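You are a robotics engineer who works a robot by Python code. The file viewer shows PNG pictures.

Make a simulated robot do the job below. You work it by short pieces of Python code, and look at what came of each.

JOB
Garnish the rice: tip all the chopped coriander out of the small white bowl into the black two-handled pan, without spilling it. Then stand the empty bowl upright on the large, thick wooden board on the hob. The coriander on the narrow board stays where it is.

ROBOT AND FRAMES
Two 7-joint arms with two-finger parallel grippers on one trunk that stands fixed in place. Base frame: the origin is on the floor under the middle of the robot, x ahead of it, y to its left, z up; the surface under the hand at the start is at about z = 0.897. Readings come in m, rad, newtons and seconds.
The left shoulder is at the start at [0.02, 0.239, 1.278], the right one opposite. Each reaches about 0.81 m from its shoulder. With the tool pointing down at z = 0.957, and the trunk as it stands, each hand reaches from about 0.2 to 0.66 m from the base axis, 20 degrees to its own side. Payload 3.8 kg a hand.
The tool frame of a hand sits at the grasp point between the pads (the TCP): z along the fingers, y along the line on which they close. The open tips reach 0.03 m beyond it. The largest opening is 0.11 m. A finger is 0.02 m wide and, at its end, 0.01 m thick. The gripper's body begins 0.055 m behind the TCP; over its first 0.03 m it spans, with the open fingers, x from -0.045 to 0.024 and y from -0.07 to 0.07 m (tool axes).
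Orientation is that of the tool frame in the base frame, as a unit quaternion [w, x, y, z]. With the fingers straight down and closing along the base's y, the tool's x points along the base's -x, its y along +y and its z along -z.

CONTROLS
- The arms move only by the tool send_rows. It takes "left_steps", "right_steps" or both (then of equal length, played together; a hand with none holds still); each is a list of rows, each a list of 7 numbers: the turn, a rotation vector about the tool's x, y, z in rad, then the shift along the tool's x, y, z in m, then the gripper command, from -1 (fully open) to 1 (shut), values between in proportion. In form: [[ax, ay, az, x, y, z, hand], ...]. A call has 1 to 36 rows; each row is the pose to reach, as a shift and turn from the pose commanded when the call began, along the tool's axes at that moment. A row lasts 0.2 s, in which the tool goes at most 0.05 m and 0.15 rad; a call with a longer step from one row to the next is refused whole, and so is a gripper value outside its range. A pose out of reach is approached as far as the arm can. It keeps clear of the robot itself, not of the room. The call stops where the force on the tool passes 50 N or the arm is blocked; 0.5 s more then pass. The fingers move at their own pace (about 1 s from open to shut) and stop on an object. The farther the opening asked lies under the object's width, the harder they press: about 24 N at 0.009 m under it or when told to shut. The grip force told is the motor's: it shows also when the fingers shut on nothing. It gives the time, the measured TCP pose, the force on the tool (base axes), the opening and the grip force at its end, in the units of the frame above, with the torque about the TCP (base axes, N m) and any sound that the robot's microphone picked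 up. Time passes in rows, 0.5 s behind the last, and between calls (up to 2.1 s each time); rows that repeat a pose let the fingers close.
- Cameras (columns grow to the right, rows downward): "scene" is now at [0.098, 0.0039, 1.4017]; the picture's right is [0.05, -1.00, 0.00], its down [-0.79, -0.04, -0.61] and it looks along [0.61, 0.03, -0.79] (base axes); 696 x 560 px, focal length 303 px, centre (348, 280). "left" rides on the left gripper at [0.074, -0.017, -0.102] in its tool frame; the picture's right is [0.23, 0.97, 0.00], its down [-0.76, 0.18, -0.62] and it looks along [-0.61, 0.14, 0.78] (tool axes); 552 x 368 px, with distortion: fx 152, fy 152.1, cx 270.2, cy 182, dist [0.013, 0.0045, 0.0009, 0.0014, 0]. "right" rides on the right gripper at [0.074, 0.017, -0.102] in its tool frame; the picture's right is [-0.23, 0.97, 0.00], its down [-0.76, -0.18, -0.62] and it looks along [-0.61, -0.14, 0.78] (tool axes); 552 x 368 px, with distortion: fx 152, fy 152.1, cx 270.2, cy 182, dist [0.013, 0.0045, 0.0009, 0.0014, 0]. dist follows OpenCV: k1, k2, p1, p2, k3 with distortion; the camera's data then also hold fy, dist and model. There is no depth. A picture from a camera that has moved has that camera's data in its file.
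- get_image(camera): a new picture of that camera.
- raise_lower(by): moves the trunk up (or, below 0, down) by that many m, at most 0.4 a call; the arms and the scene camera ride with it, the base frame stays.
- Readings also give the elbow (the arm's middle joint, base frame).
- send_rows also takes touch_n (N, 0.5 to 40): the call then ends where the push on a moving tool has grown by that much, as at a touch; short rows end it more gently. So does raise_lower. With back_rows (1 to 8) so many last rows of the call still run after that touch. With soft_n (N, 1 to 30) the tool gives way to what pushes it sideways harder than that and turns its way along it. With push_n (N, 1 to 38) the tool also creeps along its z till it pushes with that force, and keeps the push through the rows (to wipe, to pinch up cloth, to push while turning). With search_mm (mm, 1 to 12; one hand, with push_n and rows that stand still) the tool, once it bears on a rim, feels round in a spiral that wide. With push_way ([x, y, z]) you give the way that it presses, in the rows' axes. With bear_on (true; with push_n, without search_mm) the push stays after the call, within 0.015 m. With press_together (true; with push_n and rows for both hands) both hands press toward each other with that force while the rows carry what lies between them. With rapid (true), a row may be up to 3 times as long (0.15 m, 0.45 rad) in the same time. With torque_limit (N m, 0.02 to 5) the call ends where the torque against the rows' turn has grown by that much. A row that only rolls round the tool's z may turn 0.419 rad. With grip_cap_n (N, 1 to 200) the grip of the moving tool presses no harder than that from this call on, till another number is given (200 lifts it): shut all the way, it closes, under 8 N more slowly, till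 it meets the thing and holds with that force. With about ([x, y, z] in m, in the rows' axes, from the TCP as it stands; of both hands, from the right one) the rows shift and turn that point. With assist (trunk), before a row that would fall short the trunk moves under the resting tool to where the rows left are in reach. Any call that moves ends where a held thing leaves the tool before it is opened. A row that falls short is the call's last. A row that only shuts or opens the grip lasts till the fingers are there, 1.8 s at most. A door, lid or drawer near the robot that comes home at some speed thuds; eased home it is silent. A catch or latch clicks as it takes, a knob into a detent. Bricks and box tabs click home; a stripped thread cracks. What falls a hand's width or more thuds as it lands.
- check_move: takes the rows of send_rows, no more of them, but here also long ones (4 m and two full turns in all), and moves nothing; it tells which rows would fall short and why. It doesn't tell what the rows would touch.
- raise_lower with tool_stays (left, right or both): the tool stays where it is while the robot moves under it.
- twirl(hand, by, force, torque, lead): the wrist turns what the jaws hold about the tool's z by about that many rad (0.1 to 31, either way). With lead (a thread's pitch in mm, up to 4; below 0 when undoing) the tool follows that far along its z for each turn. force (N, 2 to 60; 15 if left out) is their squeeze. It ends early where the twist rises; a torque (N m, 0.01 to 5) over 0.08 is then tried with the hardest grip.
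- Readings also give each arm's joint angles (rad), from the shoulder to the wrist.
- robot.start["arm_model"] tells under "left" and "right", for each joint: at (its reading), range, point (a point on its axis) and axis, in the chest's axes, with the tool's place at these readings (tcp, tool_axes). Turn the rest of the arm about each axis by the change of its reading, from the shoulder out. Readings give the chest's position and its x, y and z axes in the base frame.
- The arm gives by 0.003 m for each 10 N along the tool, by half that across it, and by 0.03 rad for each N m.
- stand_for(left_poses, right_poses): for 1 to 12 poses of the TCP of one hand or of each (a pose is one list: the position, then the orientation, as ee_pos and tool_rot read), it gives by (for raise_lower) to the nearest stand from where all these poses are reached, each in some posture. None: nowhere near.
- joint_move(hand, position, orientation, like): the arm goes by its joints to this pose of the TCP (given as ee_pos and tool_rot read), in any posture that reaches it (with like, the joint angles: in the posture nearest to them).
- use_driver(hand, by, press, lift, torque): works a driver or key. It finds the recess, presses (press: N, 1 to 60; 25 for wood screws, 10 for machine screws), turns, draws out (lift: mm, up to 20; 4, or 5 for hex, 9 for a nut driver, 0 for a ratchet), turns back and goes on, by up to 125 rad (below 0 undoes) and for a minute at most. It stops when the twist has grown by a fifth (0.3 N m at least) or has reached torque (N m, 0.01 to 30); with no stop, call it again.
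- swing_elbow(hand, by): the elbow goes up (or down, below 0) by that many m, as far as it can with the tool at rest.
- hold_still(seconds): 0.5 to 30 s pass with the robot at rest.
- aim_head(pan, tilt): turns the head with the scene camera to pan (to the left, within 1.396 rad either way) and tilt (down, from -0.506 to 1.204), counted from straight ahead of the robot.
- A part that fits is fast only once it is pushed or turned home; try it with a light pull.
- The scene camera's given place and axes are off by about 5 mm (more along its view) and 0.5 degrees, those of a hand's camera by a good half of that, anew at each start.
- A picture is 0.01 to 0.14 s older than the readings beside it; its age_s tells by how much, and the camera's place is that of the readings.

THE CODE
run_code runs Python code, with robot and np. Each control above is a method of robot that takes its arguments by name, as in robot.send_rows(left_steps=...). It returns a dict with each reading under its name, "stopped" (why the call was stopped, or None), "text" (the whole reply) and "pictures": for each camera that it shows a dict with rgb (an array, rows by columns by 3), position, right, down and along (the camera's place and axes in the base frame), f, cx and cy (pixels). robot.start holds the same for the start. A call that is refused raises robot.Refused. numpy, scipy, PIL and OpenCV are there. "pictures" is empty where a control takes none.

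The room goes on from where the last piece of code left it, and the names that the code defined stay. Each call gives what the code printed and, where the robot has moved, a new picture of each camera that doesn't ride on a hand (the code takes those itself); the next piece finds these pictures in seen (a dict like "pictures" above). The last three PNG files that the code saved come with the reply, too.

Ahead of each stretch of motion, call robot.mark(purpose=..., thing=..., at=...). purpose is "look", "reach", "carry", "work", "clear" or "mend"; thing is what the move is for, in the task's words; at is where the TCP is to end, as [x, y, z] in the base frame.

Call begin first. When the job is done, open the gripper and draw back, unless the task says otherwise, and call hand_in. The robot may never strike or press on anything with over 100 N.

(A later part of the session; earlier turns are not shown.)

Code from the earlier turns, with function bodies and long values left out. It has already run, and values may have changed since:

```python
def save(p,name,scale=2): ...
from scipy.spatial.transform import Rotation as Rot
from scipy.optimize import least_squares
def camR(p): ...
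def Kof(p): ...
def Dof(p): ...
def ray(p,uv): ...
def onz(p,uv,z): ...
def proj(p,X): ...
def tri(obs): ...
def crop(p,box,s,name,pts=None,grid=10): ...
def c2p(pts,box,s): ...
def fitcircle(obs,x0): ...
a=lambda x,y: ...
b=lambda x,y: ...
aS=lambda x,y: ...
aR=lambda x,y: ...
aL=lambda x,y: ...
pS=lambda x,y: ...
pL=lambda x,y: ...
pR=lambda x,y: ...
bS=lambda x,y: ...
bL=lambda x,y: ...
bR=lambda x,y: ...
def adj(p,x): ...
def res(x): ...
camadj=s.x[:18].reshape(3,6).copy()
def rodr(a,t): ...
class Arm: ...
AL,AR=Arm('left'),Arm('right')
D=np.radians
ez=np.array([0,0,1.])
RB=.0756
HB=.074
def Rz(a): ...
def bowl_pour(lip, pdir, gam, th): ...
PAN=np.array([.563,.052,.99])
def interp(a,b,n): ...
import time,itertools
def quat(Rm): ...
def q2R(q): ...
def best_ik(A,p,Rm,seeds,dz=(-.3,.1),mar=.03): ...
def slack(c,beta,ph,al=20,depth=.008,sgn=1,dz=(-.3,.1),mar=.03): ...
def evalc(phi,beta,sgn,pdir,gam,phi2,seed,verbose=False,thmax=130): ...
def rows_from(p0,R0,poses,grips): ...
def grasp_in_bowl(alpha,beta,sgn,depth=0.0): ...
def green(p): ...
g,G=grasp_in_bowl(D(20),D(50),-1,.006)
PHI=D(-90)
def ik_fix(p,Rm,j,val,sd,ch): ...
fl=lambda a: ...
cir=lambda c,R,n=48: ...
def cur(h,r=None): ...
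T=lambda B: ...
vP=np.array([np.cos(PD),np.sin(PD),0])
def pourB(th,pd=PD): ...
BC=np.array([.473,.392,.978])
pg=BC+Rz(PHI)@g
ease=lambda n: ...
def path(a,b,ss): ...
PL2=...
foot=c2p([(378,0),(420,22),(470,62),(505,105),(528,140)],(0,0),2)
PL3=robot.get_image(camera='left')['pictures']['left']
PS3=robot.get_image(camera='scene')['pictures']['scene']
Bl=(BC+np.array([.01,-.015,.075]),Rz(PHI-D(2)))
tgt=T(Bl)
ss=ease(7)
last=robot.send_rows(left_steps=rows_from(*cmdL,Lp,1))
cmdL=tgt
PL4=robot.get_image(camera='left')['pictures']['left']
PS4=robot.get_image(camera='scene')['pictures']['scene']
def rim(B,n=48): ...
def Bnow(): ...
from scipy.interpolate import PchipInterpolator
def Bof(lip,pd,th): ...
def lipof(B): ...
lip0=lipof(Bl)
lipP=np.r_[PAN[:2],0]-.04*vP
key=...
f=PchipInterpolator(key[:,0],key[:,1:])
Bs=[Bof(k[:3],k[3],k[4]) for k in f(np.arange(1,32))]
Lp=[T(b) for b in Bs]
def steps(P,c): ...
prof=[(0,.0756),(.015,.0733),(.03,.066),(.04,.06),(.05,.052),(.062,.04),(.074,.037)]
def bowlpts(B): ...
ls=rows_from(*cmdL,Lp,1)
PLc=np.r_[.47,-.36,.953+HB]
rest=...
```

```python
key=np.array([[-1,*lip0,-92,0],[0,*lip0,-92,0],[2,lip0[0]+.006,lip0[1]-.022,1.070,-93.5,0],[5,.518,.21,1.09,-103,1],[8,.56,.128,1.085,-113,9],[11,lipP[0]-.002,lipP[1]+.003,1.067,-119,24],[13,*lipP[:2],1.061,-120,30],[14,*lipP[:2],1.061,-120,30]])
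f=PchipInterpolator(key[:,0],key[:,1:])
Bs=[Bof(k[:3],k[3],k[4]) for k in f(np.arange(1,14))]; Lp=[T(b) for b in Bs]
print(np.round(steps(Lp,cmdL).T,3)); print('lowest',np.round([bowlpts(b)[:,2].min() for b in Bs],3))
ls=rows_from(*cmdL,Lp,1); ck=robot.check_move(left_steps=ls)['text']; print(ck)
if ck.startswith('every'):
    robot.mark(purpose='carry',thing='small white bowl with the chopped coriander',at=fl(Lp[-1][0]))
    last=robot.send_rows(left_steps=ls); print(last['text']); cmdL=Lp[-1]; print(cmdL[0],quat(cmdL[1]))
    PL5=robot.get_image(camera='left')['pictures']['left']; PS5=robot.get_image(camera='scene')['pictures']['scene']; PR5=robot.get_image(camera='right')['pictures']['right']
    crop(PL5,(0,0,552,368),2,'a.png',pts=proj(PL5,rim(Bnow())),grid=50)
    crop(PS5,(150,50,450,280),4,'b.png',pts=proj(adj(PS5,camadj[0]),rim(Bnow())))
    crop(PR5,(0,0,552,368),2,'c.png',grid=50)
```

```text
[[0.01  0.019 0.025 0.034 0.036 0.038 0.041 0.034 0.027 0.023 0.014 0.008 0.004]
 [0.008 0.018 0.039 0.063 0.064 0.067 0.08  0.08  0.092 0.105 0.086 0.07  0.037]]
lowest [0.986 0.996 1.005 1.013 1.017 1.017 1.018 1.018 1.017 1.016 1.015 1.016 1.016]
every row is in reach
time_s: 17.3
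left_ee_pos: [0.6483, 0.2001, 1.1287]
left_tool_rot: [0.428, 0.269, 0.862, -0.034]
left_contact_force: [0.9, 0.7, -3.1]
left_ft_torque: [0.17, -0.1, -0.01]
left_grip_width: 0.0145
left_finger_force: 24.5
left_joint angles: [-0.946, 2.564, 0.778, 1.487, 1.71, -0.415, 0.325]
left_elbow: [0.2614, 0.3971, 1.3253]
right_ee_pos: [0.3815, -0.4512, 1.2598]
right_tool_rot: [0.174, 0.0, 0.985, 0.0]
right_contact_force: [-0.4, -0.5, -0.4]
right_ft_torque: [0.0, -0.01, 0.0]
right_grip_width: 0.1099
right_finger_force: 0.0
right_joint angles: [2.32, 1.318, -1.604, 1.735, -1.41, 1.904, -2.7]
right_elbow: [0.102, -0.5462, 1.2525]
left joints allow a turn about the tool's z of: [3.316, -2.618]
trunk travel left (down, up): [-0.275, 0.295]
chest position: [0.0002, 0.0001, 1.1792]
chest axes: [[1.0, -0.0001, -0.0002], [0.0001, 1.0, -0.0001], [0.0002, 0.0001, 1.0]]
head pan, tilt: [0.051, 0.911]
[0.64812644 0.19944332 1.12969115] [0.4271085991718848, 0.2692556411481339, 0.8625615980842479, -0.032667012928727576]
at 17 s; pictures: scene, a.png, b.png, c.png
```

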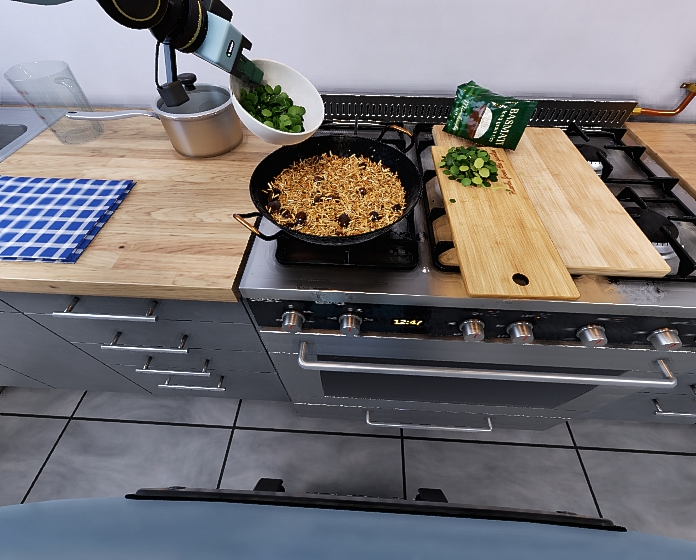

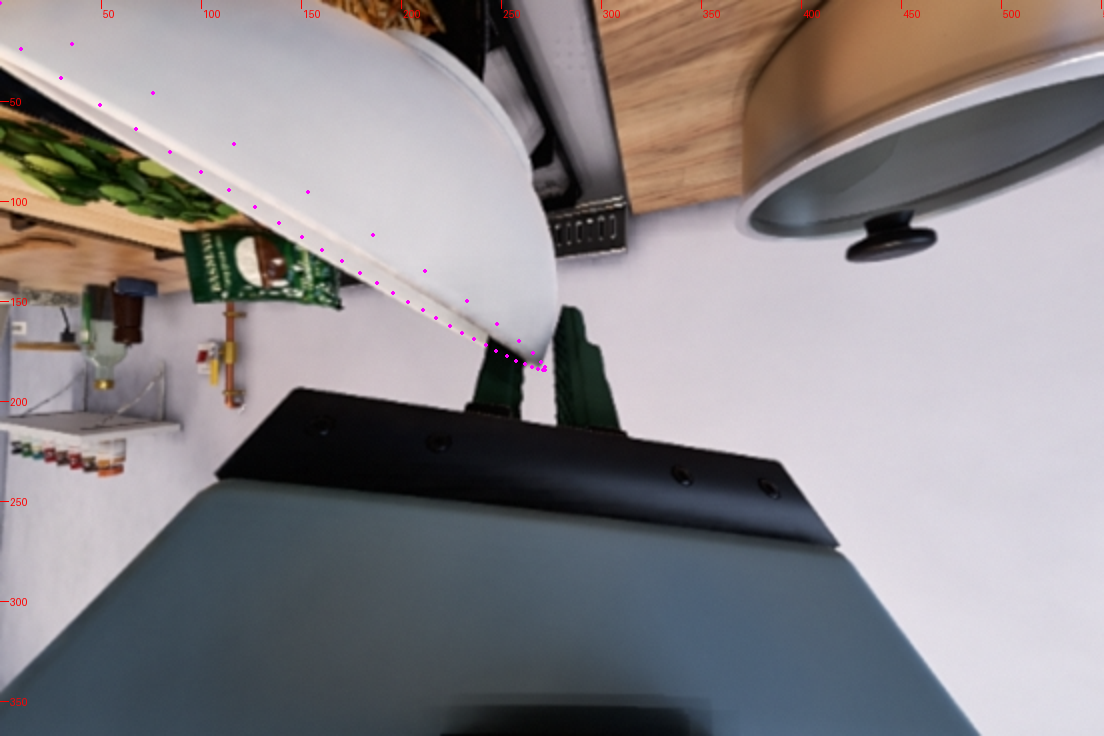

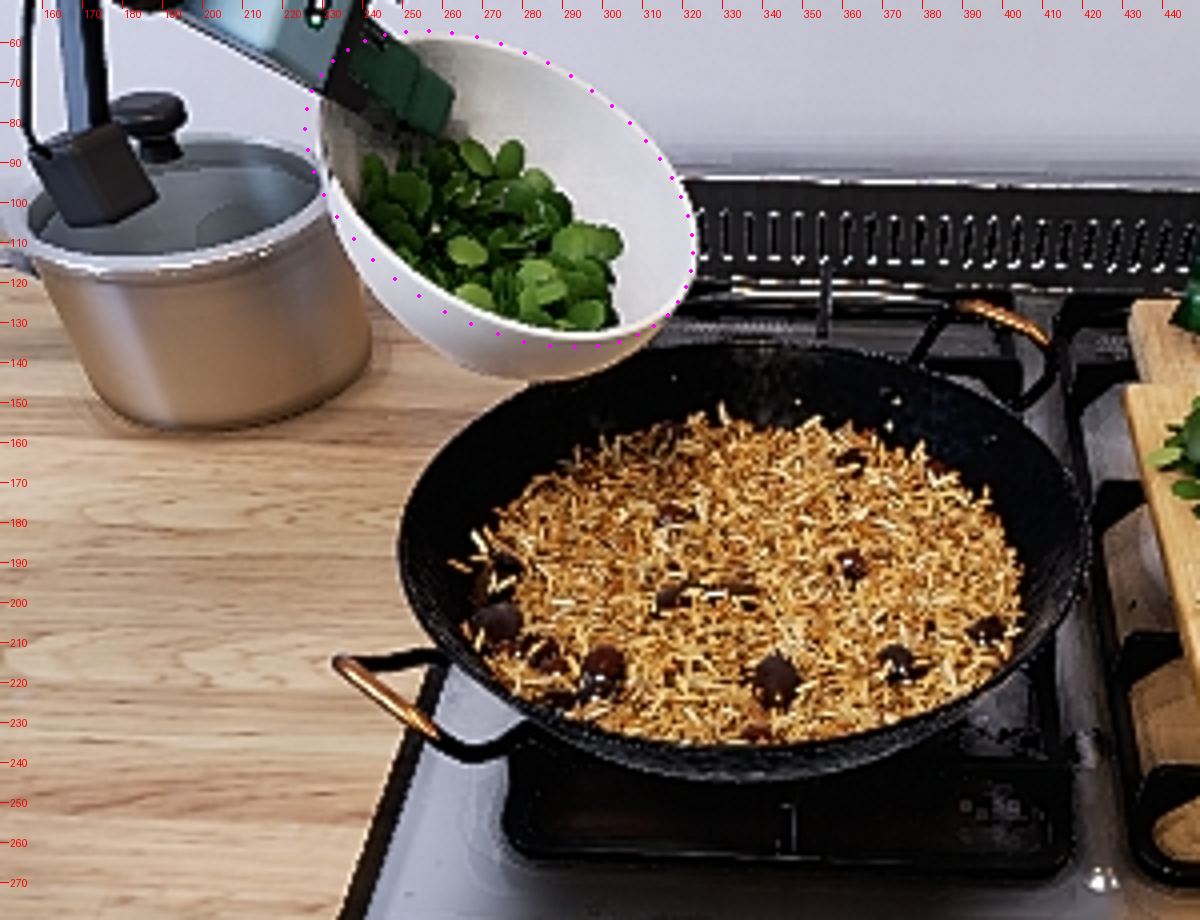

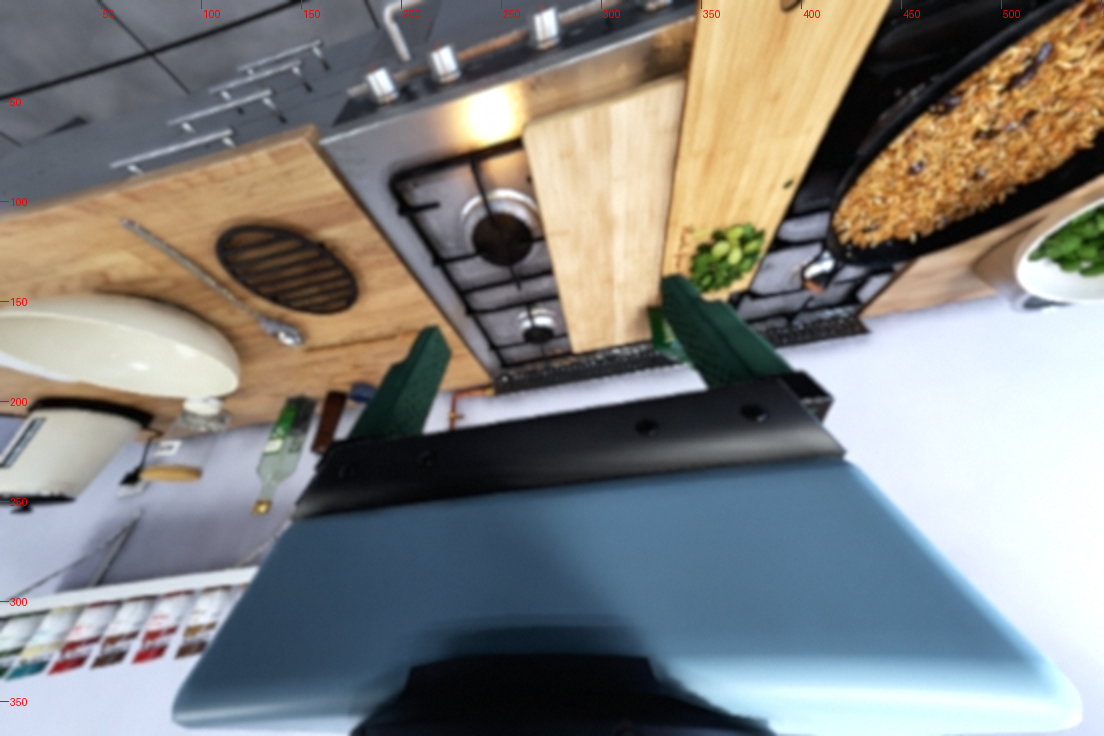

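```python
keyP=np.array([[-1,*lipP[:2],1.061,-120,30],[0,*lipP[:2],1.061,-120,30],[3,*lipP[:2],1.045,-120,45],[6,*lipP[:2],1.028,-120,64],[11,*lipP[:2],1.02,-120,88],[17,*lipP[:2],1.02,-120,115],[21,*lipP[:2],1.02,-120,131],[22,*lipP[:2],1.02,-120,132]])
f=PchipInterpolator(keyP[:,0],keyP[:,1:])
Bs=[Bof(k[:3],k[3],k[4]) for k in f(np.arange(1,23))]; Lp=[T(b) for b in Bs]
print(robot.check_move(left_steps=rows_from(*cmdL,Lp,1))['text'])
print(robot.check_move(left_steps=rows_from(*cmdL,Lp+rest,1))['text'])
```

```text
left hand would fall short: row 7, 8, 9, 10, 11, 12, 13, 14, 15, 16, 17, 18, 19, 20, 21, 22 (row 7: joint 1, 2 at its end (1 is at the shoulder); short by 0.01 m and 0.07 rad; another posture of the arm reaches the last pose; with assist the robot looks for a place from which the rows are in reach)
left hand would fall short: row 7, 8, 9, 10, 11, 12, 13, 14, 15, 16, 17, 18, 19, 20, 21, 22, 23, 24, 25, 26, 27 (row 7: joint 1, 2 at its end (1 is at the shoulder); short by 0.01 m and 0.07 rad; another posture of the arm reaches the last pose; with assist the robot looks for a place from which the rows are in reach)
at 20 s; pictures: scene
```

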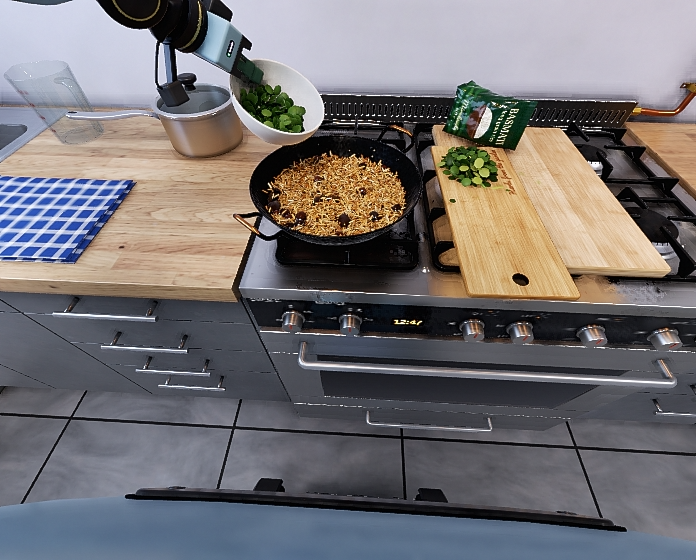

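```python
qn=np.array(last['left_joint angles']); CHn=np.array(last['chest position'])
print(AL.fk(qn,CHn)[0],last['left_ee_pos'])
def maxmargin(A,p,Rm,sd,ch):
    def r(x):
        pp,RR,_,_=A.fk(x,ch); m=np.minimum(x-A.rng[:,0],A.rng[:,1]-x)
        return np.r_[30*(pp-p),9*Rot.from_matrix(Rm@RR.T).as_rotvec(),.15*np.maximum(0,.35-m)]
    s=least_squares(r,sd); x=s.x
    return x,np.linalg.norm(s.fun[:6])/30,np.minimum(x-A.rng[:,0],A.rng[:,1]-x).min()
for th in (60,90,115,132):
  for pd in (-120,-135,-150,-165,-180,-195):
    v=np.array([np.cos(D(pd)),np.sin(D(pd)),0]); row=[]
    for sh in ((0,0),(-.02,.02)):
        lip=np.r_[PAN[:2]+sh,1.025]-.04*v
        x,e,m=maxmargin(AL,*T(Bof(lip,pd,th)),qn,CHn); row.append((round(float(e),4),round(float(m),2)))
    print(th,pd,row,np.round(x,2))
```

```text
[0.64824626 0.19924826 1.12933207] [0.6483, 0.2001, 1.1287]
60 -120 [(0.0, -0.03), (0.0, 0.04)] [-0.97  2.52  0.98  1.83  0.85 -0.9   0.74]
60 -135 [(0.0, -0.04), (0.0, 0.04)] [-0.99  2.53  0.94  1.7   0.95 -0.57  0.47]
60 -150 [(0.0, -0.08), (0.0, -0.0)] [-1.03  2.57  0.92  1.53  1.47 -0.29 -0.18]
60 -165 [(0.0001, -0.15), (0.0001, -0.06)] [-1.12  2.63  0.99  1.31  2.53 -0.35 -1.38]
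60 -180 [(0.0001, -0.24), (0.0001, -0.15)] [-1.31  2.7   1.25  1.05  2.64 -0.67 -1.74]
60 -195 [(0.002, -0.55), (0.0001, -0.31)] [-1.42  2.87  1.43  0.69  2.67 -1.04 -2.  ]
90 -120 [(0.0001, -0.22), (0.0001, -0.15)] [-1.05  2.71  1.07  1.96  0.54 -1.4   0.64]
90 -135 [(0.0, -0.12), (0.0, -0.04)] [-1.01  2.61  1.01  1.98  0.41 -1.08  0.61]
90 -150 [(0.0, -0.05), (0.0, 0.03)] [-0.99  2.54  0.95  1.94  0.26 -0.72  0.61]
90 -165 [(0.0, -0.02), (0.0, 0.06)] [-0.99  2.51  0.9   1.84 -0.02 -0.36  0.78]
90 -180 [(0.0001, -0.07), (0.0001, -0.03)] [-1.18  2.44  1.13  1.69  2.52 -0.02 -1.97]
90 -195 [(0.0, -0.09), (0.0, -0.01)] [-1.06  2.58  0.87  1.5   0.67  0.47 -0.05]
115 -120 [(0.0001, -0.4), (0.0001, -0.35)] [-1.16  2.92  1.05  1.97  0.28 -1.75  0.46]
115 -135 [(0.0001, -0.26), (0.0001, -0.2)] [-1.13  2.76  1.    2.1   0.08 -1.5   0.47]
115 -150 [(0.0001, -0.12), (0.0, -0.06)] [-1.08  2.62  0.91  2.14 -0.14 -1.19  0.56]
115 -165 [(0.0, -0.02), (0.0, 0.05)] [-1.03  2.51  0.81  2.11 -0.46 -0.87  0.77]
115 -180 [(0.0, 0.04), (0.0, 0.11)] [-1.01  2.46  0.74  2.   -1.   -0.64  1.24]
115 -195 [(0.0, 0.03), (0.0, 0.1)] [-1.02  2.46  0.71  1.82  1.45  0.66 -1.25]
132 -120 [(0.0002, -2.21), (0.0001, -0.46)] [-1.29  3.02  1.01  1.92  0.04 -1.92  0.24]
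132 -135 [(0.0001, -0.35), (0.0001, -0.3)] [-1.26  2.86  0.95  2.09 -0.17 -1.72  0.28]
132 -150 [(0.0001, -0.2), (0.0001, -0.14)] [-1.2   2.71  0.85  2.18 -0.41 -1.46  0.41]
132 -165 [(0.0001, -0.07), (0.0001, -0.01)] [-1.13  2.57  0.74  2.17 -0.72 -1.18  0.63]
132 -180 [(0.0, 0.02), (0.0, 0.07)] [-1.09  2.49  0.65  2.08 -1.13 -0.99  1.  ]
132 -195 [(0.0, 0.02), (0.0, 0.07)] [-1.08  2.46  0.6   1.9   1.53  0.97 -1.67]
at 20 s; pictures: none, as the robot has not moved
```

```python
def Bg(lip,pd,gam,th): return bowl_pour(np.array(lip),D(pd),D(gam),D(th))
def wristmargin(w,ch):
    def r(x):
        _,_,P,_=AL.fk(np.r_[x,0,0,0],ch); m=np.minimum(x-AL.rng[:4,0],AL.rng[:4,1]-x)
        return np.r_[30*(P[5]-w),.15*np.maximum(0,.5-m)**2]
    s=least_squares(r,qn[:4]); x=s.x; return np.minimum(x-AL.rng[:4,0],AL.rng[:4,1]-x).min() if np.linalg.norm(s.fun[:3])<.03 else -9
t=time.time()
for dz in (0,-.1):
 for gam in (0,30,60):
  for th in (60,95,130):
    row=[]
    for pd in (-90,-110,-130,-150,-170,-190):
        v=np.array([np.cos(D(pd)),np.sin(D(pd)),0]); lip=np.r_[PAN[:2]+(-.01,.015),1.025]-.04*v
        p,Rm=T(Bg(lip,pd,gam,th)); row.append(round(float(wristmargin(p-.19*Rm[:,2],CHn+dz*ez)),2))
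    print(dz,gam,th,row)
print(time.time()-t)
```

```text
0 0 60 [-0.07, 0.01, 0.03, -0.02, -0.13, -0.33]
0 0 95 [-0.41, -0.25, -0.1, 0.01, 0.06, 0.03]
0 0 130 [-0.68, -0.5, -0.32, -0.13, 0.02, 0.07]
0 30 60 [-0.1, -0.11, -0.17, -0.27, -0.43, -9.0]
0 30 95 [-0.5, -0.38, -0.27, -0.16, -0.09, -0.06]
0 30 130 [-0.89, -0.67, -0.49, -0.3, -0.11, 0.05]
0 60 60 [-0.32, -0.45, -9.0, -9.0, -9.0, -9.0]
0 60 95 [-9.0, -0.67, -0.55, -0.45, -0.34, -0.25]
0 60 130 [-9.0, -9.0, -0.72, -0.54, -0.35, -0.16]
-0.1 0 60 [-0.06, 0.02, 0.04, -0.02, -0.16, -0.45]
-0.1 0 95 [-0.4, -0.23, -0.07, 0.05, 0.1, 0.06]
-0.1 0 130 [-0.64, -0.45, -0.24, -0.03, 0.13, 0.19]
-0.1 30 60 [-0.14, -0.16, -0.23, -0.37, -9.0, -9.0]
-0.1 30 95 [-0.55, -0.41, -0.28, -0.18, -0.1, -0.07]
-0.1 30 130 [-0.89, -0.65, -0.45, -0.25, -0.03, 0.13]
-0.1 60 60 [-0.44, -9.0, -9.0, -9.0, -9.0, -9.0]
-0.1 60 95 [-9.0, -9.0, -0.62, -0.49, -0.38, -0.27]
-0.1 60 130 [-9.0, -9.0, -0.71, -0.51, -0.31, -0.09]
15.161823511123657
at 20 s; pictures: none, as the robot has not moved
```

```python
def boxpts(x,y,z,n=4): return np.array(list(itertools.product(np.linspace(*x,n),np.linspace(*y,n),np.linspace(*z,n))))
def cyl(r_,z0,z1): return np.array([[r_*np.cos(a),r_*np.sin(a),z] for a in np.linspace(0,6.28,12,endpoint=False) for z in np.linspace(z0,z1,4)])
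HAND=np.vstack([boxpts((-.045,.024),(-.07,.07),(-.085,-.055)),boxpts((-.045,.03),(-.07,.07),(-.125,-.085)),cyl(.052,-.125,-.24)])
CAML=boxpts((.05,.10),(-.045,.01),(-.135,-.085)); 
def handpts(P): return np.vstack([HAND,CAML])@P[1].T+P[0]
def mkpour(gam,sh,zl):
    c=PAN[:2]+sh
    lipk=lambda pd:c-.035*np.array([np.cos(D(pd)),np.sin(D(pd))])
    k=[[-1,*lipP[:2],1.061,-120,0,30],[0,*lipP[:2],1.061,-120,0,30],[4,*lipk(-128),1.046,-130+gam*.4,gam*.6,46],[8,*lipk(-140),zl+.004,-140+gam*.6,gam,64],[14,*lipk(-157),zl,-156+gam*.5,gam,90],[20,*lipk(-170),zl,-170+gam*.3,gam,115],[24,*lipk(-178),zl,-177+gam*.2,gam,129],[26,*lipk(-178),zl,-178+gam*.2,gam,131]]
    k=np.array(k); f=PchipInterpolator(k[:,0],k[:,1:]); return [Bg(x[:3],*x[3:]) for x in f(np.arange(1,27))]
for gam,sh,zl in ((0,(-.02,.025),1.025),(-8,(-.02,.025),1.028),(-15,(-.02,.025),1.03)):
    Bs=mkpour(gam,np.array(sh),zl); Lp=[T(b) for b in Bs]; x=qn.copy(); ms=[]
    for P in Lp:
        x,e,m=maxmargin(AL,*P,x,CHn); ms.append(m)
    print(gam,'margin',np.round(ms,2),np.round(x,2)); print(' maxstep',steps(Lp,cmdL).max(0),'bowl low',min(bowlpts(b)[:,2].min() for b in Bs),'hand low',[np.round(h[h[:,2].argmin()],3) for h in (handpts(Lp[-1]),)])
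    print(' ',robot.check_move(left_steps=rows_from(*cmdL,Lp,1))['text'])
```

```text
0 margin [0.05 0.06 0.07 0.08 0.07 0.06 0.05 0.04 0.04 0.04 0.04 0.05 0.05 0.06 0.06 0.07 0.08 0.08 0.09 0.09 0.09 0.09 0.09 0.09 0.08 0.08] [-1.07  2.48  0.65  2.11 -1.07 -0.99  0.95]
 maxstep [0.01188396 0.10782606] bowl low 1.0167338680451883 hand low [array([0.401, 0.139, 1.033])]
  every row is in reach
-8 margin [0.05 0.07 0.08 0.09 0.09 0.08 0.08 0.08 0.08 0.08 0.08 0.09 0.09 0.1  0.1  0.11 0.11 0.11 0.12 0.12 0.11 0.11 0.09 0.08 0.07 0.06] [-1.09  2.47  0.6   2.03 -1.3  -1.06  1.21]
 maxstep [0.0113431  0.10756126] bowl low 1.0166666393066581 hand low [array([0.376, 0.269, 1.019])]
  every row is in reach
-15 margin [0.05 0.07 0.09 0.1  0.1  0.1  0.1  0.1  0.1  0.1  0.11 0.11 0.11 0.12 0.12 0.12 0.12 0.12 0.12 0.12 0.1  0.08 0.06 0.05 0.04 0.04] [-1.12  2.48  0.58  1.95 -1.45 -1.16  1.41]
 maxstep [0.01077385 0.10965832] bowl low 1.0166151806205566 hand low [array([0.397, 0.278, 1.003])]
  every row is in reach
at 24 s; pictures: scene
```

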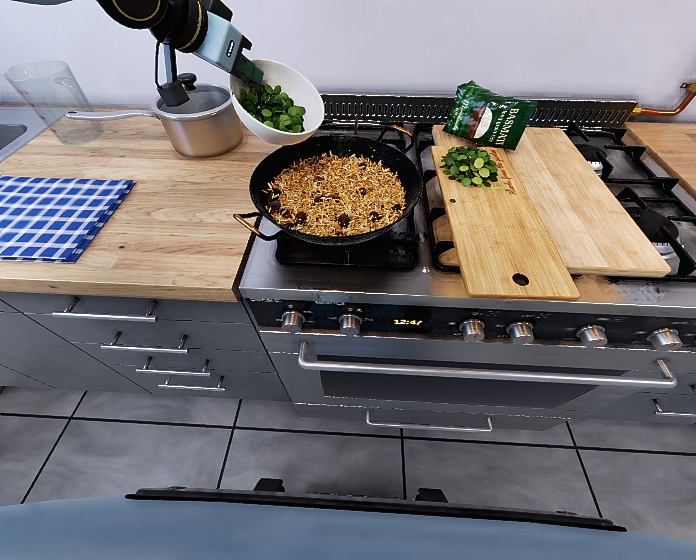

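```python
c=PAN[:2]+np.array([-.018,.027])
lipk=lambda pd:c-.035*np.array([np.cos(D(pd)),np.sin(D(pd))])
k=np.array([[-1,*lipP[:2],1.061,-120,30],[0,*lipP[:2],1.061,-120,30],[4,*lipk(-128),1.046,-130,46],[8,*lipk(-140),1.029,-141,64],[14,*lipk(-157),1.022,-157,89],[20,*lipk(-170),1.026,-170,113],[22,*lipk(-172),1.028,-172,117],[24,*lipk(-172),1.028,-172,117]])
f=PchipInterpolator(k[:,0],k[:,1:]); Kp=f(np.arange(1,24)); Bs=[Bof(x[:3],*x[3:]) for x in Kp]; Lp=[T(b) for b in Bs]
print(steps(Lp,cmdL).max(0),min(handpts(P)[:,2].min() for P in Lp))
ls=rows_from(*cmdL,Lp,1); ck=robot.check_move(left_steps=ls)['text']; print(ck)
if ck.startswith('every'):
    robot.mark(purpose='work',thing='tip the chopped coriander into the black two-handled pan',at=fl(Lp[-1][0]))
    last=robot.send_rows(left_steps=ls); print(last['text']); cmdL=Lp[-1]; print(cmdL[0],quat(cmdL[1]))
    PL6=robot.get_image(camera='left')['pictures']['left']; PS6=robot.get_image(camera='scene')['pictures']['scene']; PR6=robot.get_image(camera='right')['pictures']['right']
    crop(PL6,(0,0,552,368),2,'a.png',pts=proj(PL6,rim(Bnow())),grid=50)
    crop(PS6,(180,50,480,280),4,'b.png',pts=proj(adj(PS6,camadj[0]),rim(Bnow())))
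    crop(PR6,(352,0,552,200),5,'c.png',grid=50)
```

```text
[0.011771   0.10775719] 1.078198065863167
every row is in reach
time_s: 30.8
left_ee_pos: [0.518, 0.0759, 1.1611]
left_tool_rot: [0.658, 0.632, 0.246, 0.328]
left_contact_force: [0.5, -1.1, -2.6]
left_ft_torque: [0.01, 0.2, 0.03]
left_grip_width: 0.0122
left_finger_force: 24.0
left_joint angles: [-1.115, 2.386, 0.902, 2.096, -0.674, -0.696, 0.803]
left_elbow: [0.2526, 0.4418, 1.2742]
right_ee_pos: [0.3815, -0.4512, 1.2597]
right_tool_rot: [0.173, 0.0, 0.985, -0.001]
right_contact_force: [0.3, -0.7, 0.3]
right_ft_torque: [-0.02, 0.01, -0.01]
right_grip_width: 0.1099
right_finger_force: 0.1
right_joint angles: [2.32, 1.318, -1.602, 1.735, -1.41, 1.904, -2.7]
right_elbow: [0.102, -0.5462, 1.2525]
left joints allow a turn about the tool's z of: [4.014, -2.269]
trunk travel left (down, up): [-0.275, 0.295]
chest position: [0.0003, 0.0001, 1.1788]
chest axes: [[1.0, 0.0, -0.0003], [0.0, 1.0, -0.0001], [0.0003, 0.0001, 1.0]]
head pan, tilt: [0.051, 0.911]
[0.51848052 0.07527293 1.16166939] [0.6566679841967089, 0.6328706476959322, 0.24557420734718857, 0.3285653823849404]
at 31 s; pictures: scene, a.png, b.png, c.png
```

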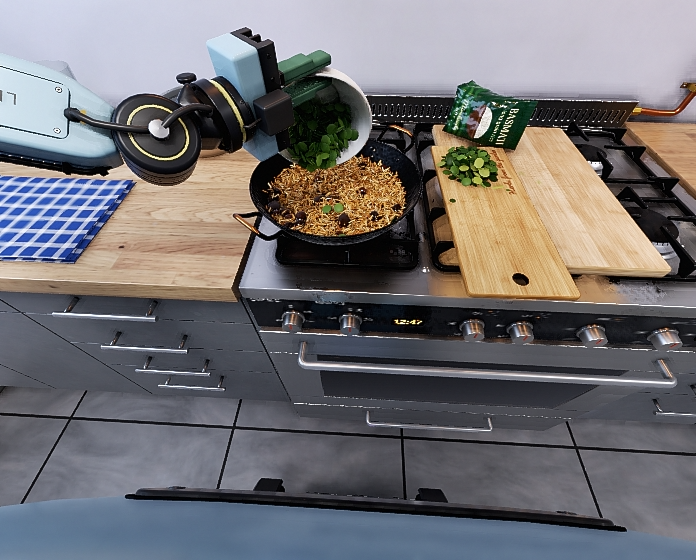

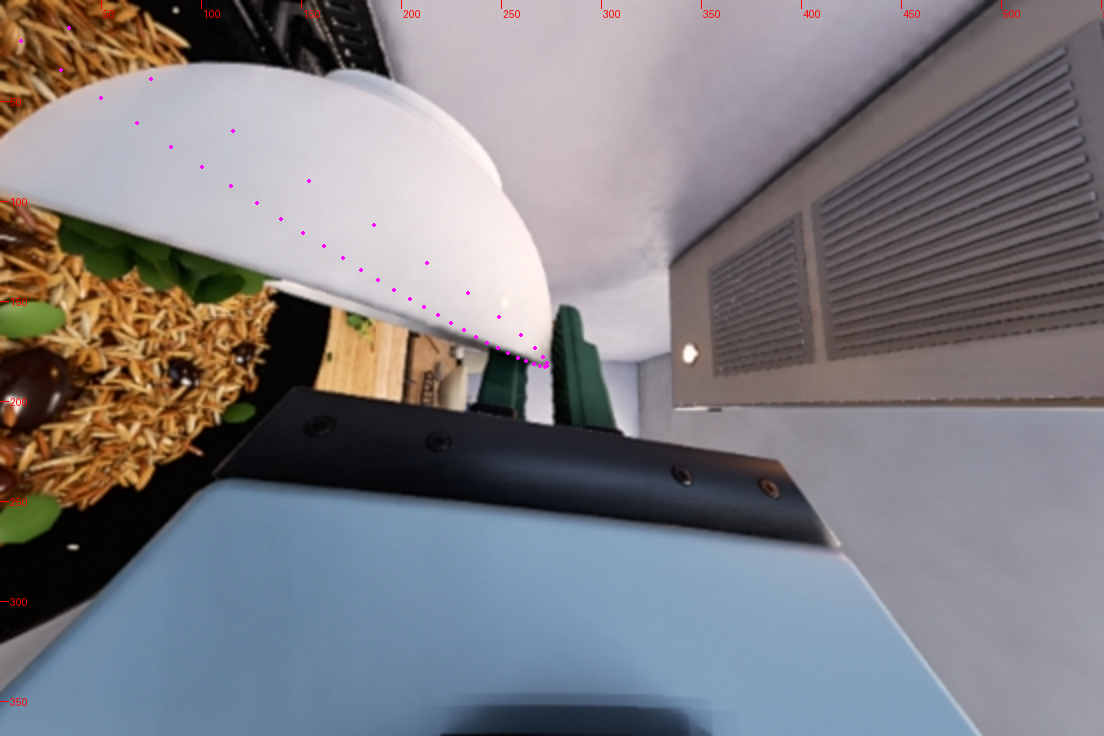

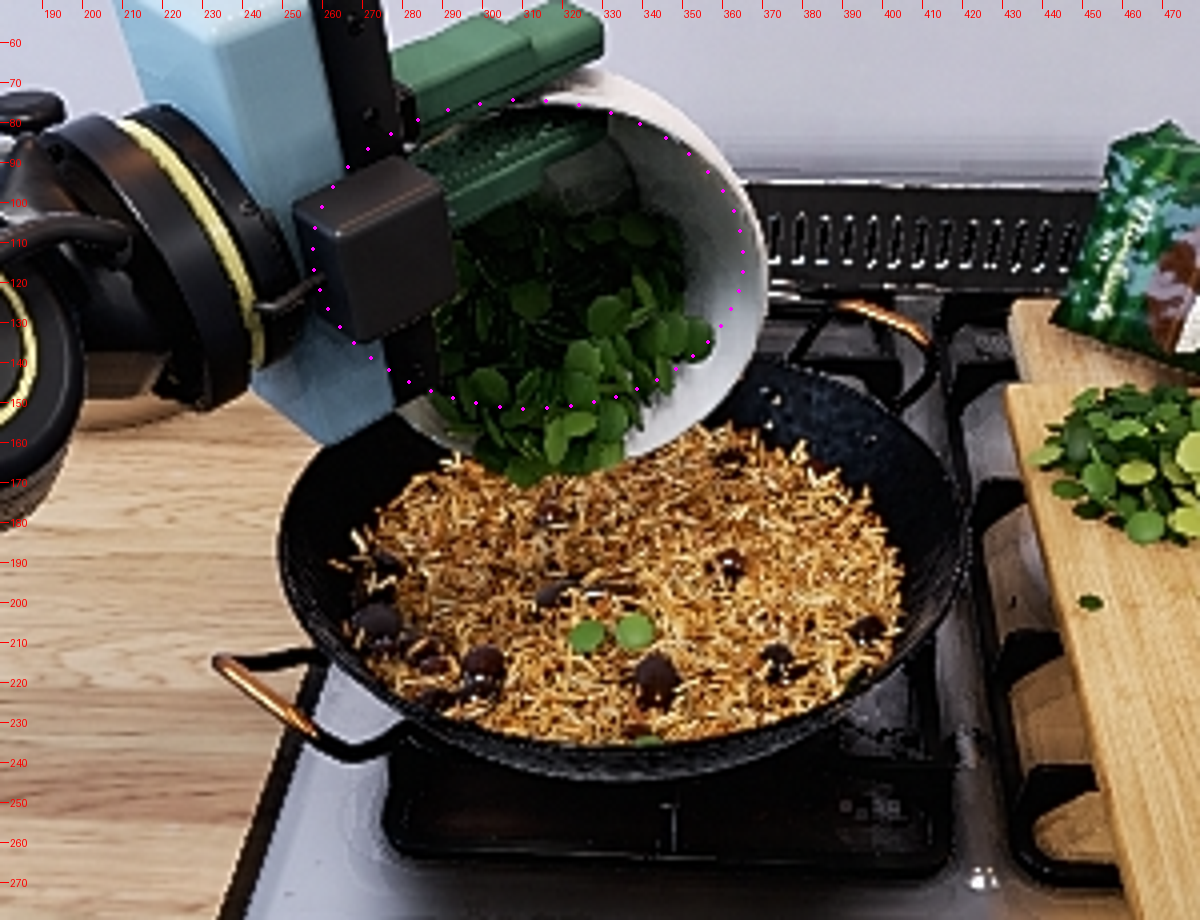

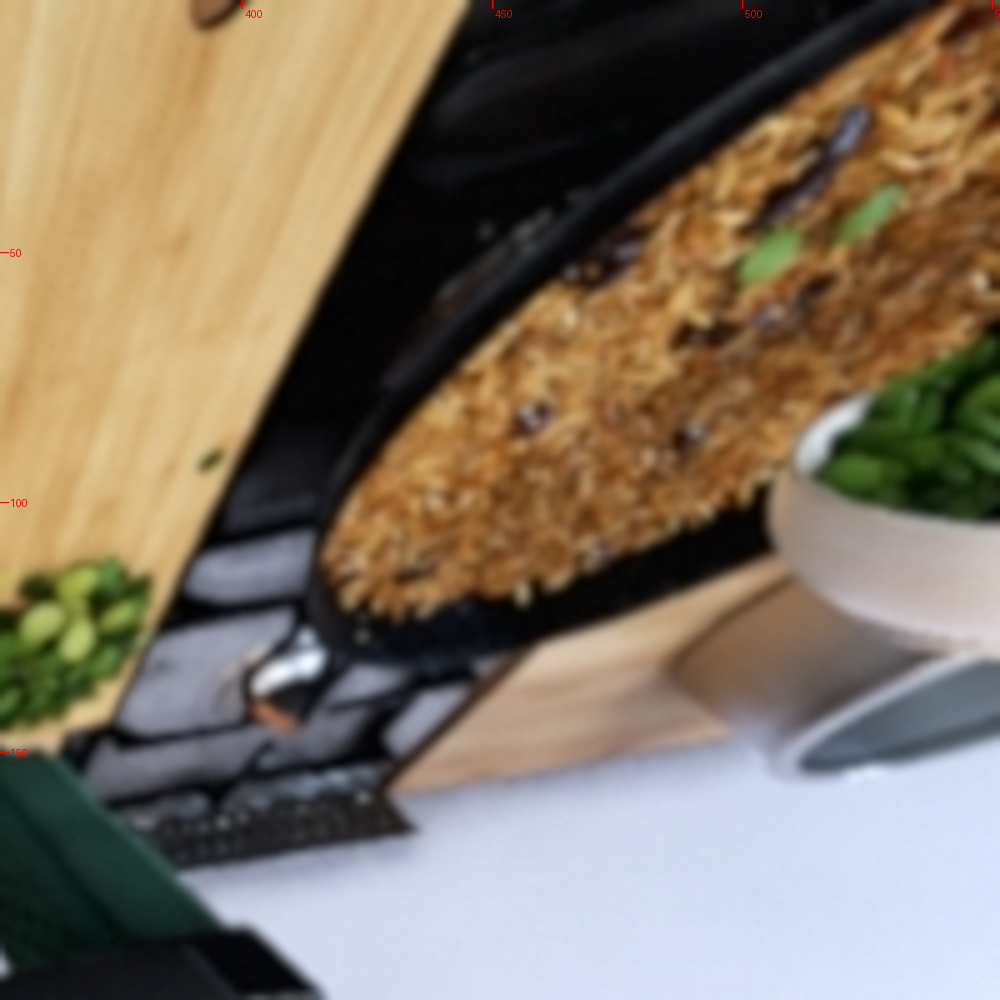

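```python
S6=adj(PS6,camadj[0])
rs6=c2p([(610,102),(680,140),(735,200),(764,265),(765,320),(740,385),(700,425),(640,455),(470,460),(430,440),(398,410),(550,92),(480,102)],(180,50),4)
rl6=c2p([(0,193),(60,213),(140,238),(220,264),(300,288),(400,320),(470,342),(545,364),(270,287),(330,304),(400,327)],(0,0),2)
def fitpose(obs,B0,prior=None):
    def mk(x): return B0[0]+x[:3],Rot.from_rotvec(B0[1]@np.r_[x[3:5],0]).as_matrix()@B0[1]
    def r(x):
        B=mk(x); C=rim(B,360); out=[]
        for p,pts,w in obs:
            Cc=(C-p['position'])@p['along']; uv=proj(p,C[Cc>.01])
            for q in pts:
                dd=np.linalg.norm(uv-q,axis=1); i=dd.argmin(); j=i+1 if i+1<len(uv) else i-1
                tt=uv[j]-uv[i]; tt/=np.linalg.norm(tt)+1e-9; e=q-uv[i]; out.append(w*abs(e[0]*tt[1]-e[1]*tt[0]))
        return np.array(out)
    s=least_squares(r,np.zeros(5),x_scale=[.01,.01,.01,.1,.1],diff_step=None); return mk(s.x),np.round(s.fun,1)
Bn=Bnow(); Rr=rodr(Bn[1][:,1],-D(17)); piv=cur('left')[0]
B6,e=fitpose([(S6,rs6,1),(PL6,rl6,.5)],(piv+Rr@(Bn[0]-piv),Rr@Bn[1])); print(e)
def descr(B):
    n=B[1][:,2]; C=rim(B,360); return dict(c=np.round(B[0],4),tilt=round(float(np.degrees(np.arccos(n[2]))),1),az=round(float(np.degrees(np.arctan2(n[1],n[0]))),1),lip=np.round(C[C[:,2].argmin()],4))
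print(descr(B6),descr(Bn))
crop(PL6,(0,0,552,368),2,'a.png',pts=proj(PL6,rim(B6,90)),grid=50)
PS6b=robot.get_image(camera='scene')['pictures']['scene']
crop(PS6b,(220,50,440,280),5,'b.png',pts=proj(S6,rim(B6)))
for q in ((587,636),(634,631),(648,742),(853,682)): print(np.round(onz(S6,c2p([q],(180,50),4)[0],.962),3))
```

```text
[0.  1.4 1.9 0.4 0.4 1.  0.4 0.7 0.4 0.8 2.2 0.5 0.3 0.  0.4 0.4 0.6 0.2 0.  0.4 1.4 0.  0.5 0.3]
{'c': array([0.5281, 0.0704, 1.0909]), 'tilt': 104.0, 'az': -170.7, 'lip': array([0.5464, 0.0728, 1.0176])} {'c': array([0.5452, 0.0795, 1.0948]), 'tilt': 117.0, 'az': -171.9, 'lip': array([0.5792, 0.084 , 1.0274])}
[0.513 0.065 0.962]
[0.518 0.045 0.962]
[0.45  0.034 0.962]
[ 0.49  -0.048  0.962]
at 32 s; pictures: a.png, b.png
```

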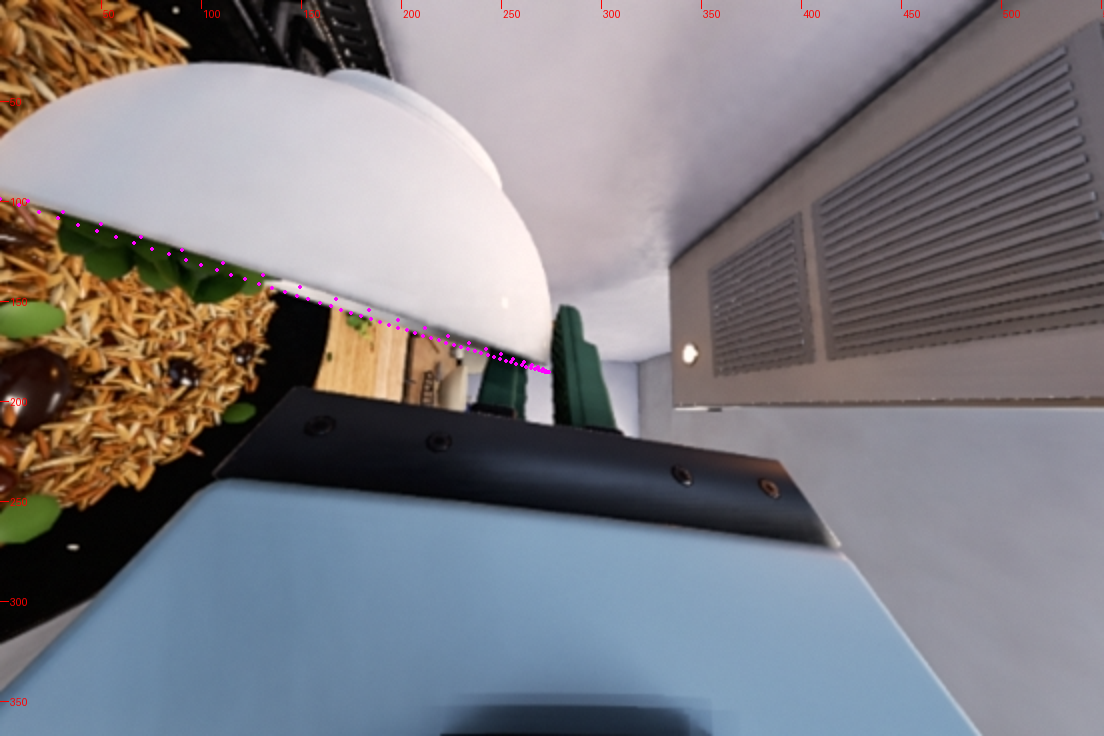

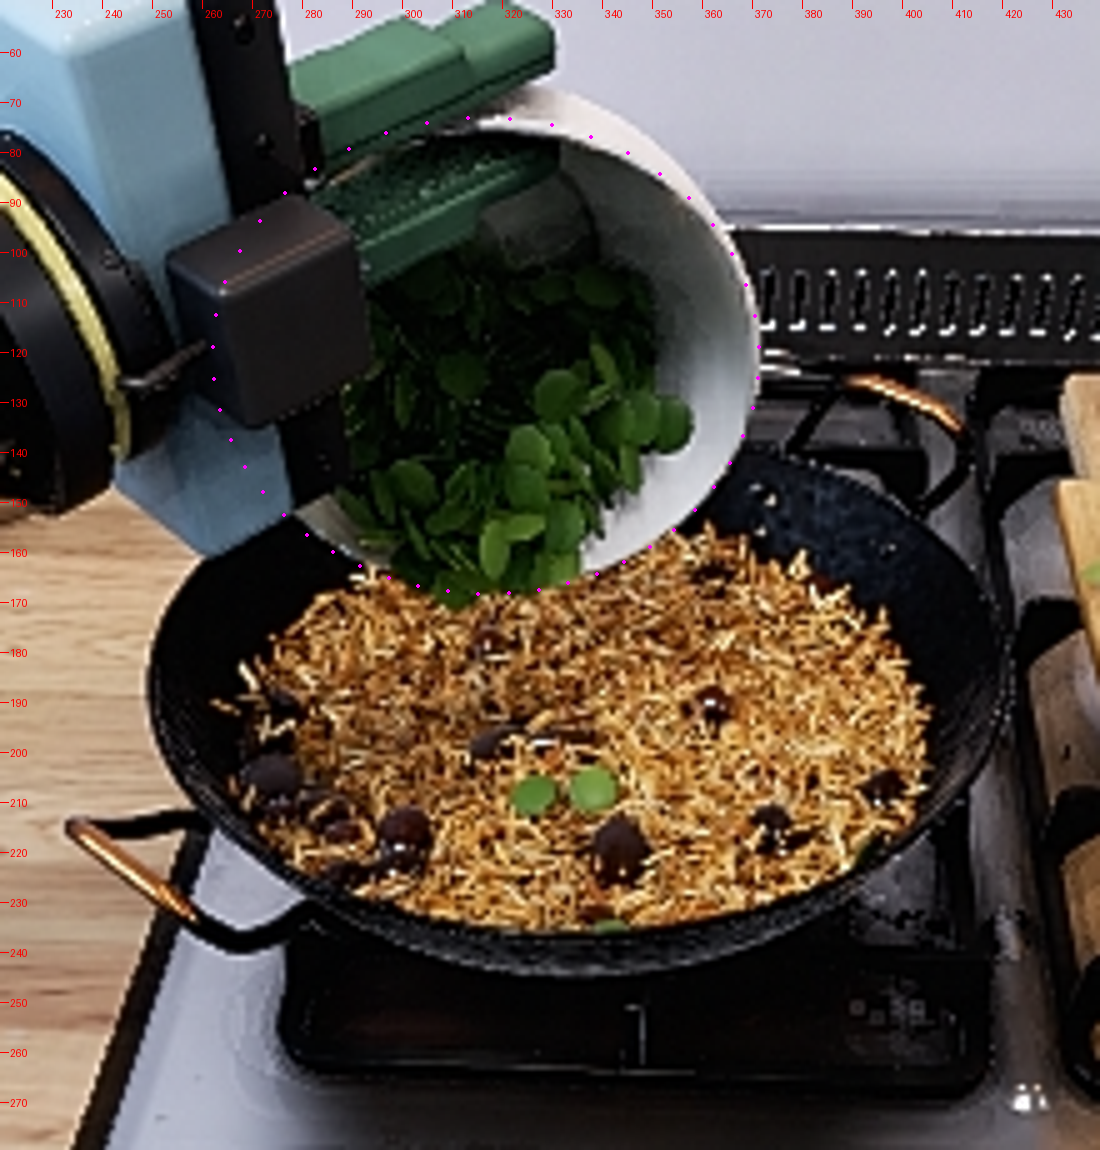

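```python
def sethold(B):
    global g,G
    p,Rm=cur('left')
    # bowl x axis: from the grip toward the centre
    n=B[1][:,2]; u=B[0]-p; u-=n*(u@n); u/=np.linalg.norm(u); Rb=np.array([u,np.cross(n,u),n]).T
    g=Rb.T@(p-B[0]); G=Rb.T@Rm; return (B[0],Rb)
g0,G0=g.copy(),G.copy()
B6=sethold(B6); print(g,g0); print(np.round(G,2))
def params(B):
    n=B[1][:,2]; th=np.arccos(n[2]); pd=np.arctan2(n[1],n[0]); pd-=2*np.pi*(pd>0)
    v=np.array([np.cos(pd),np.sin(pd),0]); l=np.cos(th)*v-np.sin(th)*ez; lb=B[1].T@l
    return np.r_[B[0]+RB*l,np.degrees([pd,np.arctan2(lb[1],lb[0]),th])]
Bc=(cmdL[0]-cmdL[1]@G.T@g,cmdL[1]@G.T); x6=params(Bc); print(x6)
seg=lambda a,b,n=8:np.linspace(a,b,n)
OBS=np.vstack([cir(np.array([.563,.052,.992]),.149,120),seg([.441,.192,1.008],[.405,.146,1.008]),seg([.441,.192,1.008],[.485,.178,.995]),seg([.405,.146,1.008],[.425,.11,.995])])
def sdbox(P,x,y,z):
    lo=np.array([x[0],y[0],z[0]]);hi=np.array([x[1],y[1],z[1]]); d=np.maximum(lo-P,P-hi); return np.linalg.norm(np.maximum(d,0),axis=1)+np.minimum(d.max(1),0)
def handclear(Pz,O=OBS):
    P=(O-Pz[0])@Pz[1]
    d=[sdbox(P,(-.045,.03),(-.07,.07),(-.125,-.055)),sdbox(P,(.05,.10),(-.045,.01),(-.135,-.085)),np.linalg.norm(P-np.c_[0*P[:,:2],np.clip(P[:,2],-.19,-.12)],axis=1)-.055]
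    return np.round([x.min() for x in d],3)
qn=np.array(last['left_joint angles'])
for th in (115,125,135,143):
  for gam in (0,12):
    for pd in (-170,-182):
        row=[]
        for lz in (1.01,1.03):
            P=T(Bg([.60,.075,lz],pd,gam,th)); x,e,m=maxmargin(AL,*P,qn,CHn); row.append((lz,handclear(P).tolist(),round(float(m),2)))
        print(th,gam,pd,row)
```

```text
[-0.07064169 -0.         -0.00816954] [-0.07154788  0.         -0.00563816]
[[ 0.04 -0.99  0.15]
 [-0.63  0.09  0.77]
 [-0.77 -0.12 -0.62]]
[   0.54678574    0.07302884    1.01814963 -170.72957049   -5.5031683   104.08006937]
115 0 -170 [(1.01, [0.058, 0.103, 0.061], 0.02), (1.03, [0.076, 0.122, 0.081], 0.04)]
115 0 -182 [(1.01, [0.057, 0.111, 0.063], 0.06), (1.03, [0.073, 0.131, 0.083], 0.08)]
115 12 -170 [(1.01, [0.069, 0.124, 0.084], -0.01), (1.03, [0.087, 0.144, 0.104], 0.01)]
115 12 -182 [(1.01, [0.067, 0.133, 0.084], 0.06), (1.03, [0.084, 0.152, 0.104], 0.07)]
125 0 -170 [(1.01, [0.034, 0.082, 0.034], -0.0), (1.03, [0.051, 0.101, 0.053], 0.02)]
125 0 -182 [(1.01, [0.033, 0.096, 0.035], 0.04), (1.03, [0.05, 0.114, 0.055], 0.07)]
125 12 -170 [(1.01, [0.042, 0.101, 0.053], -0.03), (1.03, [0.06, 0.121, 0.073], -0.01)]
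125 12 -182 [(1.01, [0.042, 0.109, 0.054], 0.05), (1.03, [0.058, 0.128, 0.074], 0.07)]
135 0 -170 [(1.01, [0.011, 0.061, 0.005], -0.06), (1.03, [0.028, 0.08, 0.024], -0.01)]
135 0 -182 [(1.01, [0.008, 0.077, 0.008], -0.03), (1.03, [0.027, 0.093, 0.027], 0.02)]
135 12 -170 [(1.01, [0.016, 0.078, 0.022], -0.07), (1.03, [0.034, 0.097, 0.042], -0.05)]
135 12 -182 [(1.01, [0.018, 0.083, 0.023], 0.01), (1.03, [0.036, 0.102, 0.043], 0.05)]
143 0 -170 [(1.01, [0.001, 0.043, -0.017], -0.12), (1.03, [0.012, 0.062, 0.001], -0.08)]
143 0 -182 [(1.01, [-0.004, 0.061, -0.014], -0.09), (1.03, [0.007, 0.077, 0.004], -0.04)]
143 12 -170 [(1.01, [0.001, 0.058, -0.0], -0.11), (1.03, [0.015, 0.077, 0.017], -0.08)]
143 12 -182 [(1.01, [-0.002, 0.062, -0.002], -0.06), (1.03, [0.016, 0.081, 0.017], -0.01)]
at 32 s; pictures: none, as the robot has not moved
```

```python
k=np.array([[-1,*x6],[0,*x6],[5,.592,.074,1.009,-175,-2,107],[10,.603,.075,1.007,-179,2,116],[15,.603,.077,1.014,-182,5,125],[18,.602,.078,1.023,-184,7,130.5],[19,.602,.078,1.024,-184,7,131],[22,.602,.078,1.024,-184,7,131]])
f=PchipInterpolator(k[:,0],k[:,1:]); Kp=f(np.arange(1,22)); Bs=[Bg(x[:3],*x[3:]) for x in Kp]; Lp=[T(b) for b in Bs]
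print(np.round(steps(Lp,cmdL).T,3),np.min([handclear(P) for P in Lp],0),min(bowlpts(b)[:,2].min() for b in Bs))
ls=rows_from(*cmdL,Lp,1); ck=robot.check_move(left_steps=ls)['text']; print(ck)
if ck.startswith('every'):
    robot.mark(purpose='work',thing='tip the chopped coriander into the black two-handled pan',at=fl(Lp[-1][0]))
    last=robot.send_rows(left_steps=ls); print(last['text']); cmdL=Lp[-1]; print(cmdL[0],quat(cmdL[1]))
    PL7=robot.get_image(camera='left')['pictures']['left']; PS7=robot.get_image(camera='scene')['pictures']['scene']; PR7=robot.get_image(camera='right')['pictures']['right']
    crop(PL7,(0,0,552,368),2,'a.png',pts=proj(PL7,rim(Bnow())),grid=50)
    crop(PS7,(180,50,480,280),4,'b.png',pts=proj(adj(PS7,camadj[0]),rim(Bnow())))
    crop(PR7,(352,0,552,200),5,'c.png',grid=50)
```

```text
[[0.004 0.009 0.011 0.01  0.005 0.002 0.002 0.003 0.004 0.005 0.004 0.004 0.004 0.004 0.004 0.005 0.005 0.003 0.001 0.    0.   ]
 [0.007 0.017 0.024 0.026 0.024 0.027 0.035 0.039 0.04  0.037 0.034 0.033 0.033 0.033 0.033 0.038 0.038 0.024 0.009 0.    0.   ]] [0.036 0.105 0.043] 1.0070413925912594
every row is in reach
time_s: 36.3
left_ee_pos: [0.5116, 0.0753, 1.1393]
left_tool_rot: [0.643, 0.624, 0.015, 0.444]
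left_contact_force: [0.4, 0.7, -2.4]
left_mean force: [-0.08, -0.02, -3.27]
left_ft_torque: [0.0, 0.26, -0.02]
left_grip_width: 0.0121
left_finger_force: 24.6
left_joint angles: [-1.176, 2.426, 0.778, 1.97, -1.257, -0.827, 0.805]
left_elbow: [0.2659, 0.4362, 1.2581]
right_ee_pos: [0.3815, -0.4512, 1.2598]
right_tool_rot: [0.174, 0.0, 0.985, -0.001]
right_contact_force: [-0.3, 0.6, 0.8]
right_mean force: [-0.15, -0.06, -0.27]
right_ft_torque: [-0.01, 0.0, 0.02]
right_grip_width: 0.1099
right_finger_force: 0.0
right_joint angles: [2.318, 1.319, -1.604, 1.738, -1.41, 1.902, -2.698]
right_elbow: [0.1009, -0.5453, 1.254]
left joints allow a turn about the tool's z of: [3.84, -2.094]
trunk travel left (down, up): [-0.275, 0.295]
chest position: [-0.0001, 0.001, 1.1802]
chest axes: [[1.0, 0.0, -0.0003], [0.0, 1.0, -0.0001], [0.0003, 0.0001, 1.0]]
head pan, tilt: [0.051, 0.911]
[0.51218521 0.07565038 1.13933232] [0.642568050001861, 0.6224000431112179, 0.014151526509858367, 0.4466813425132067]
at 36 s; pictures: scene, a.png, b.png, c.png
```

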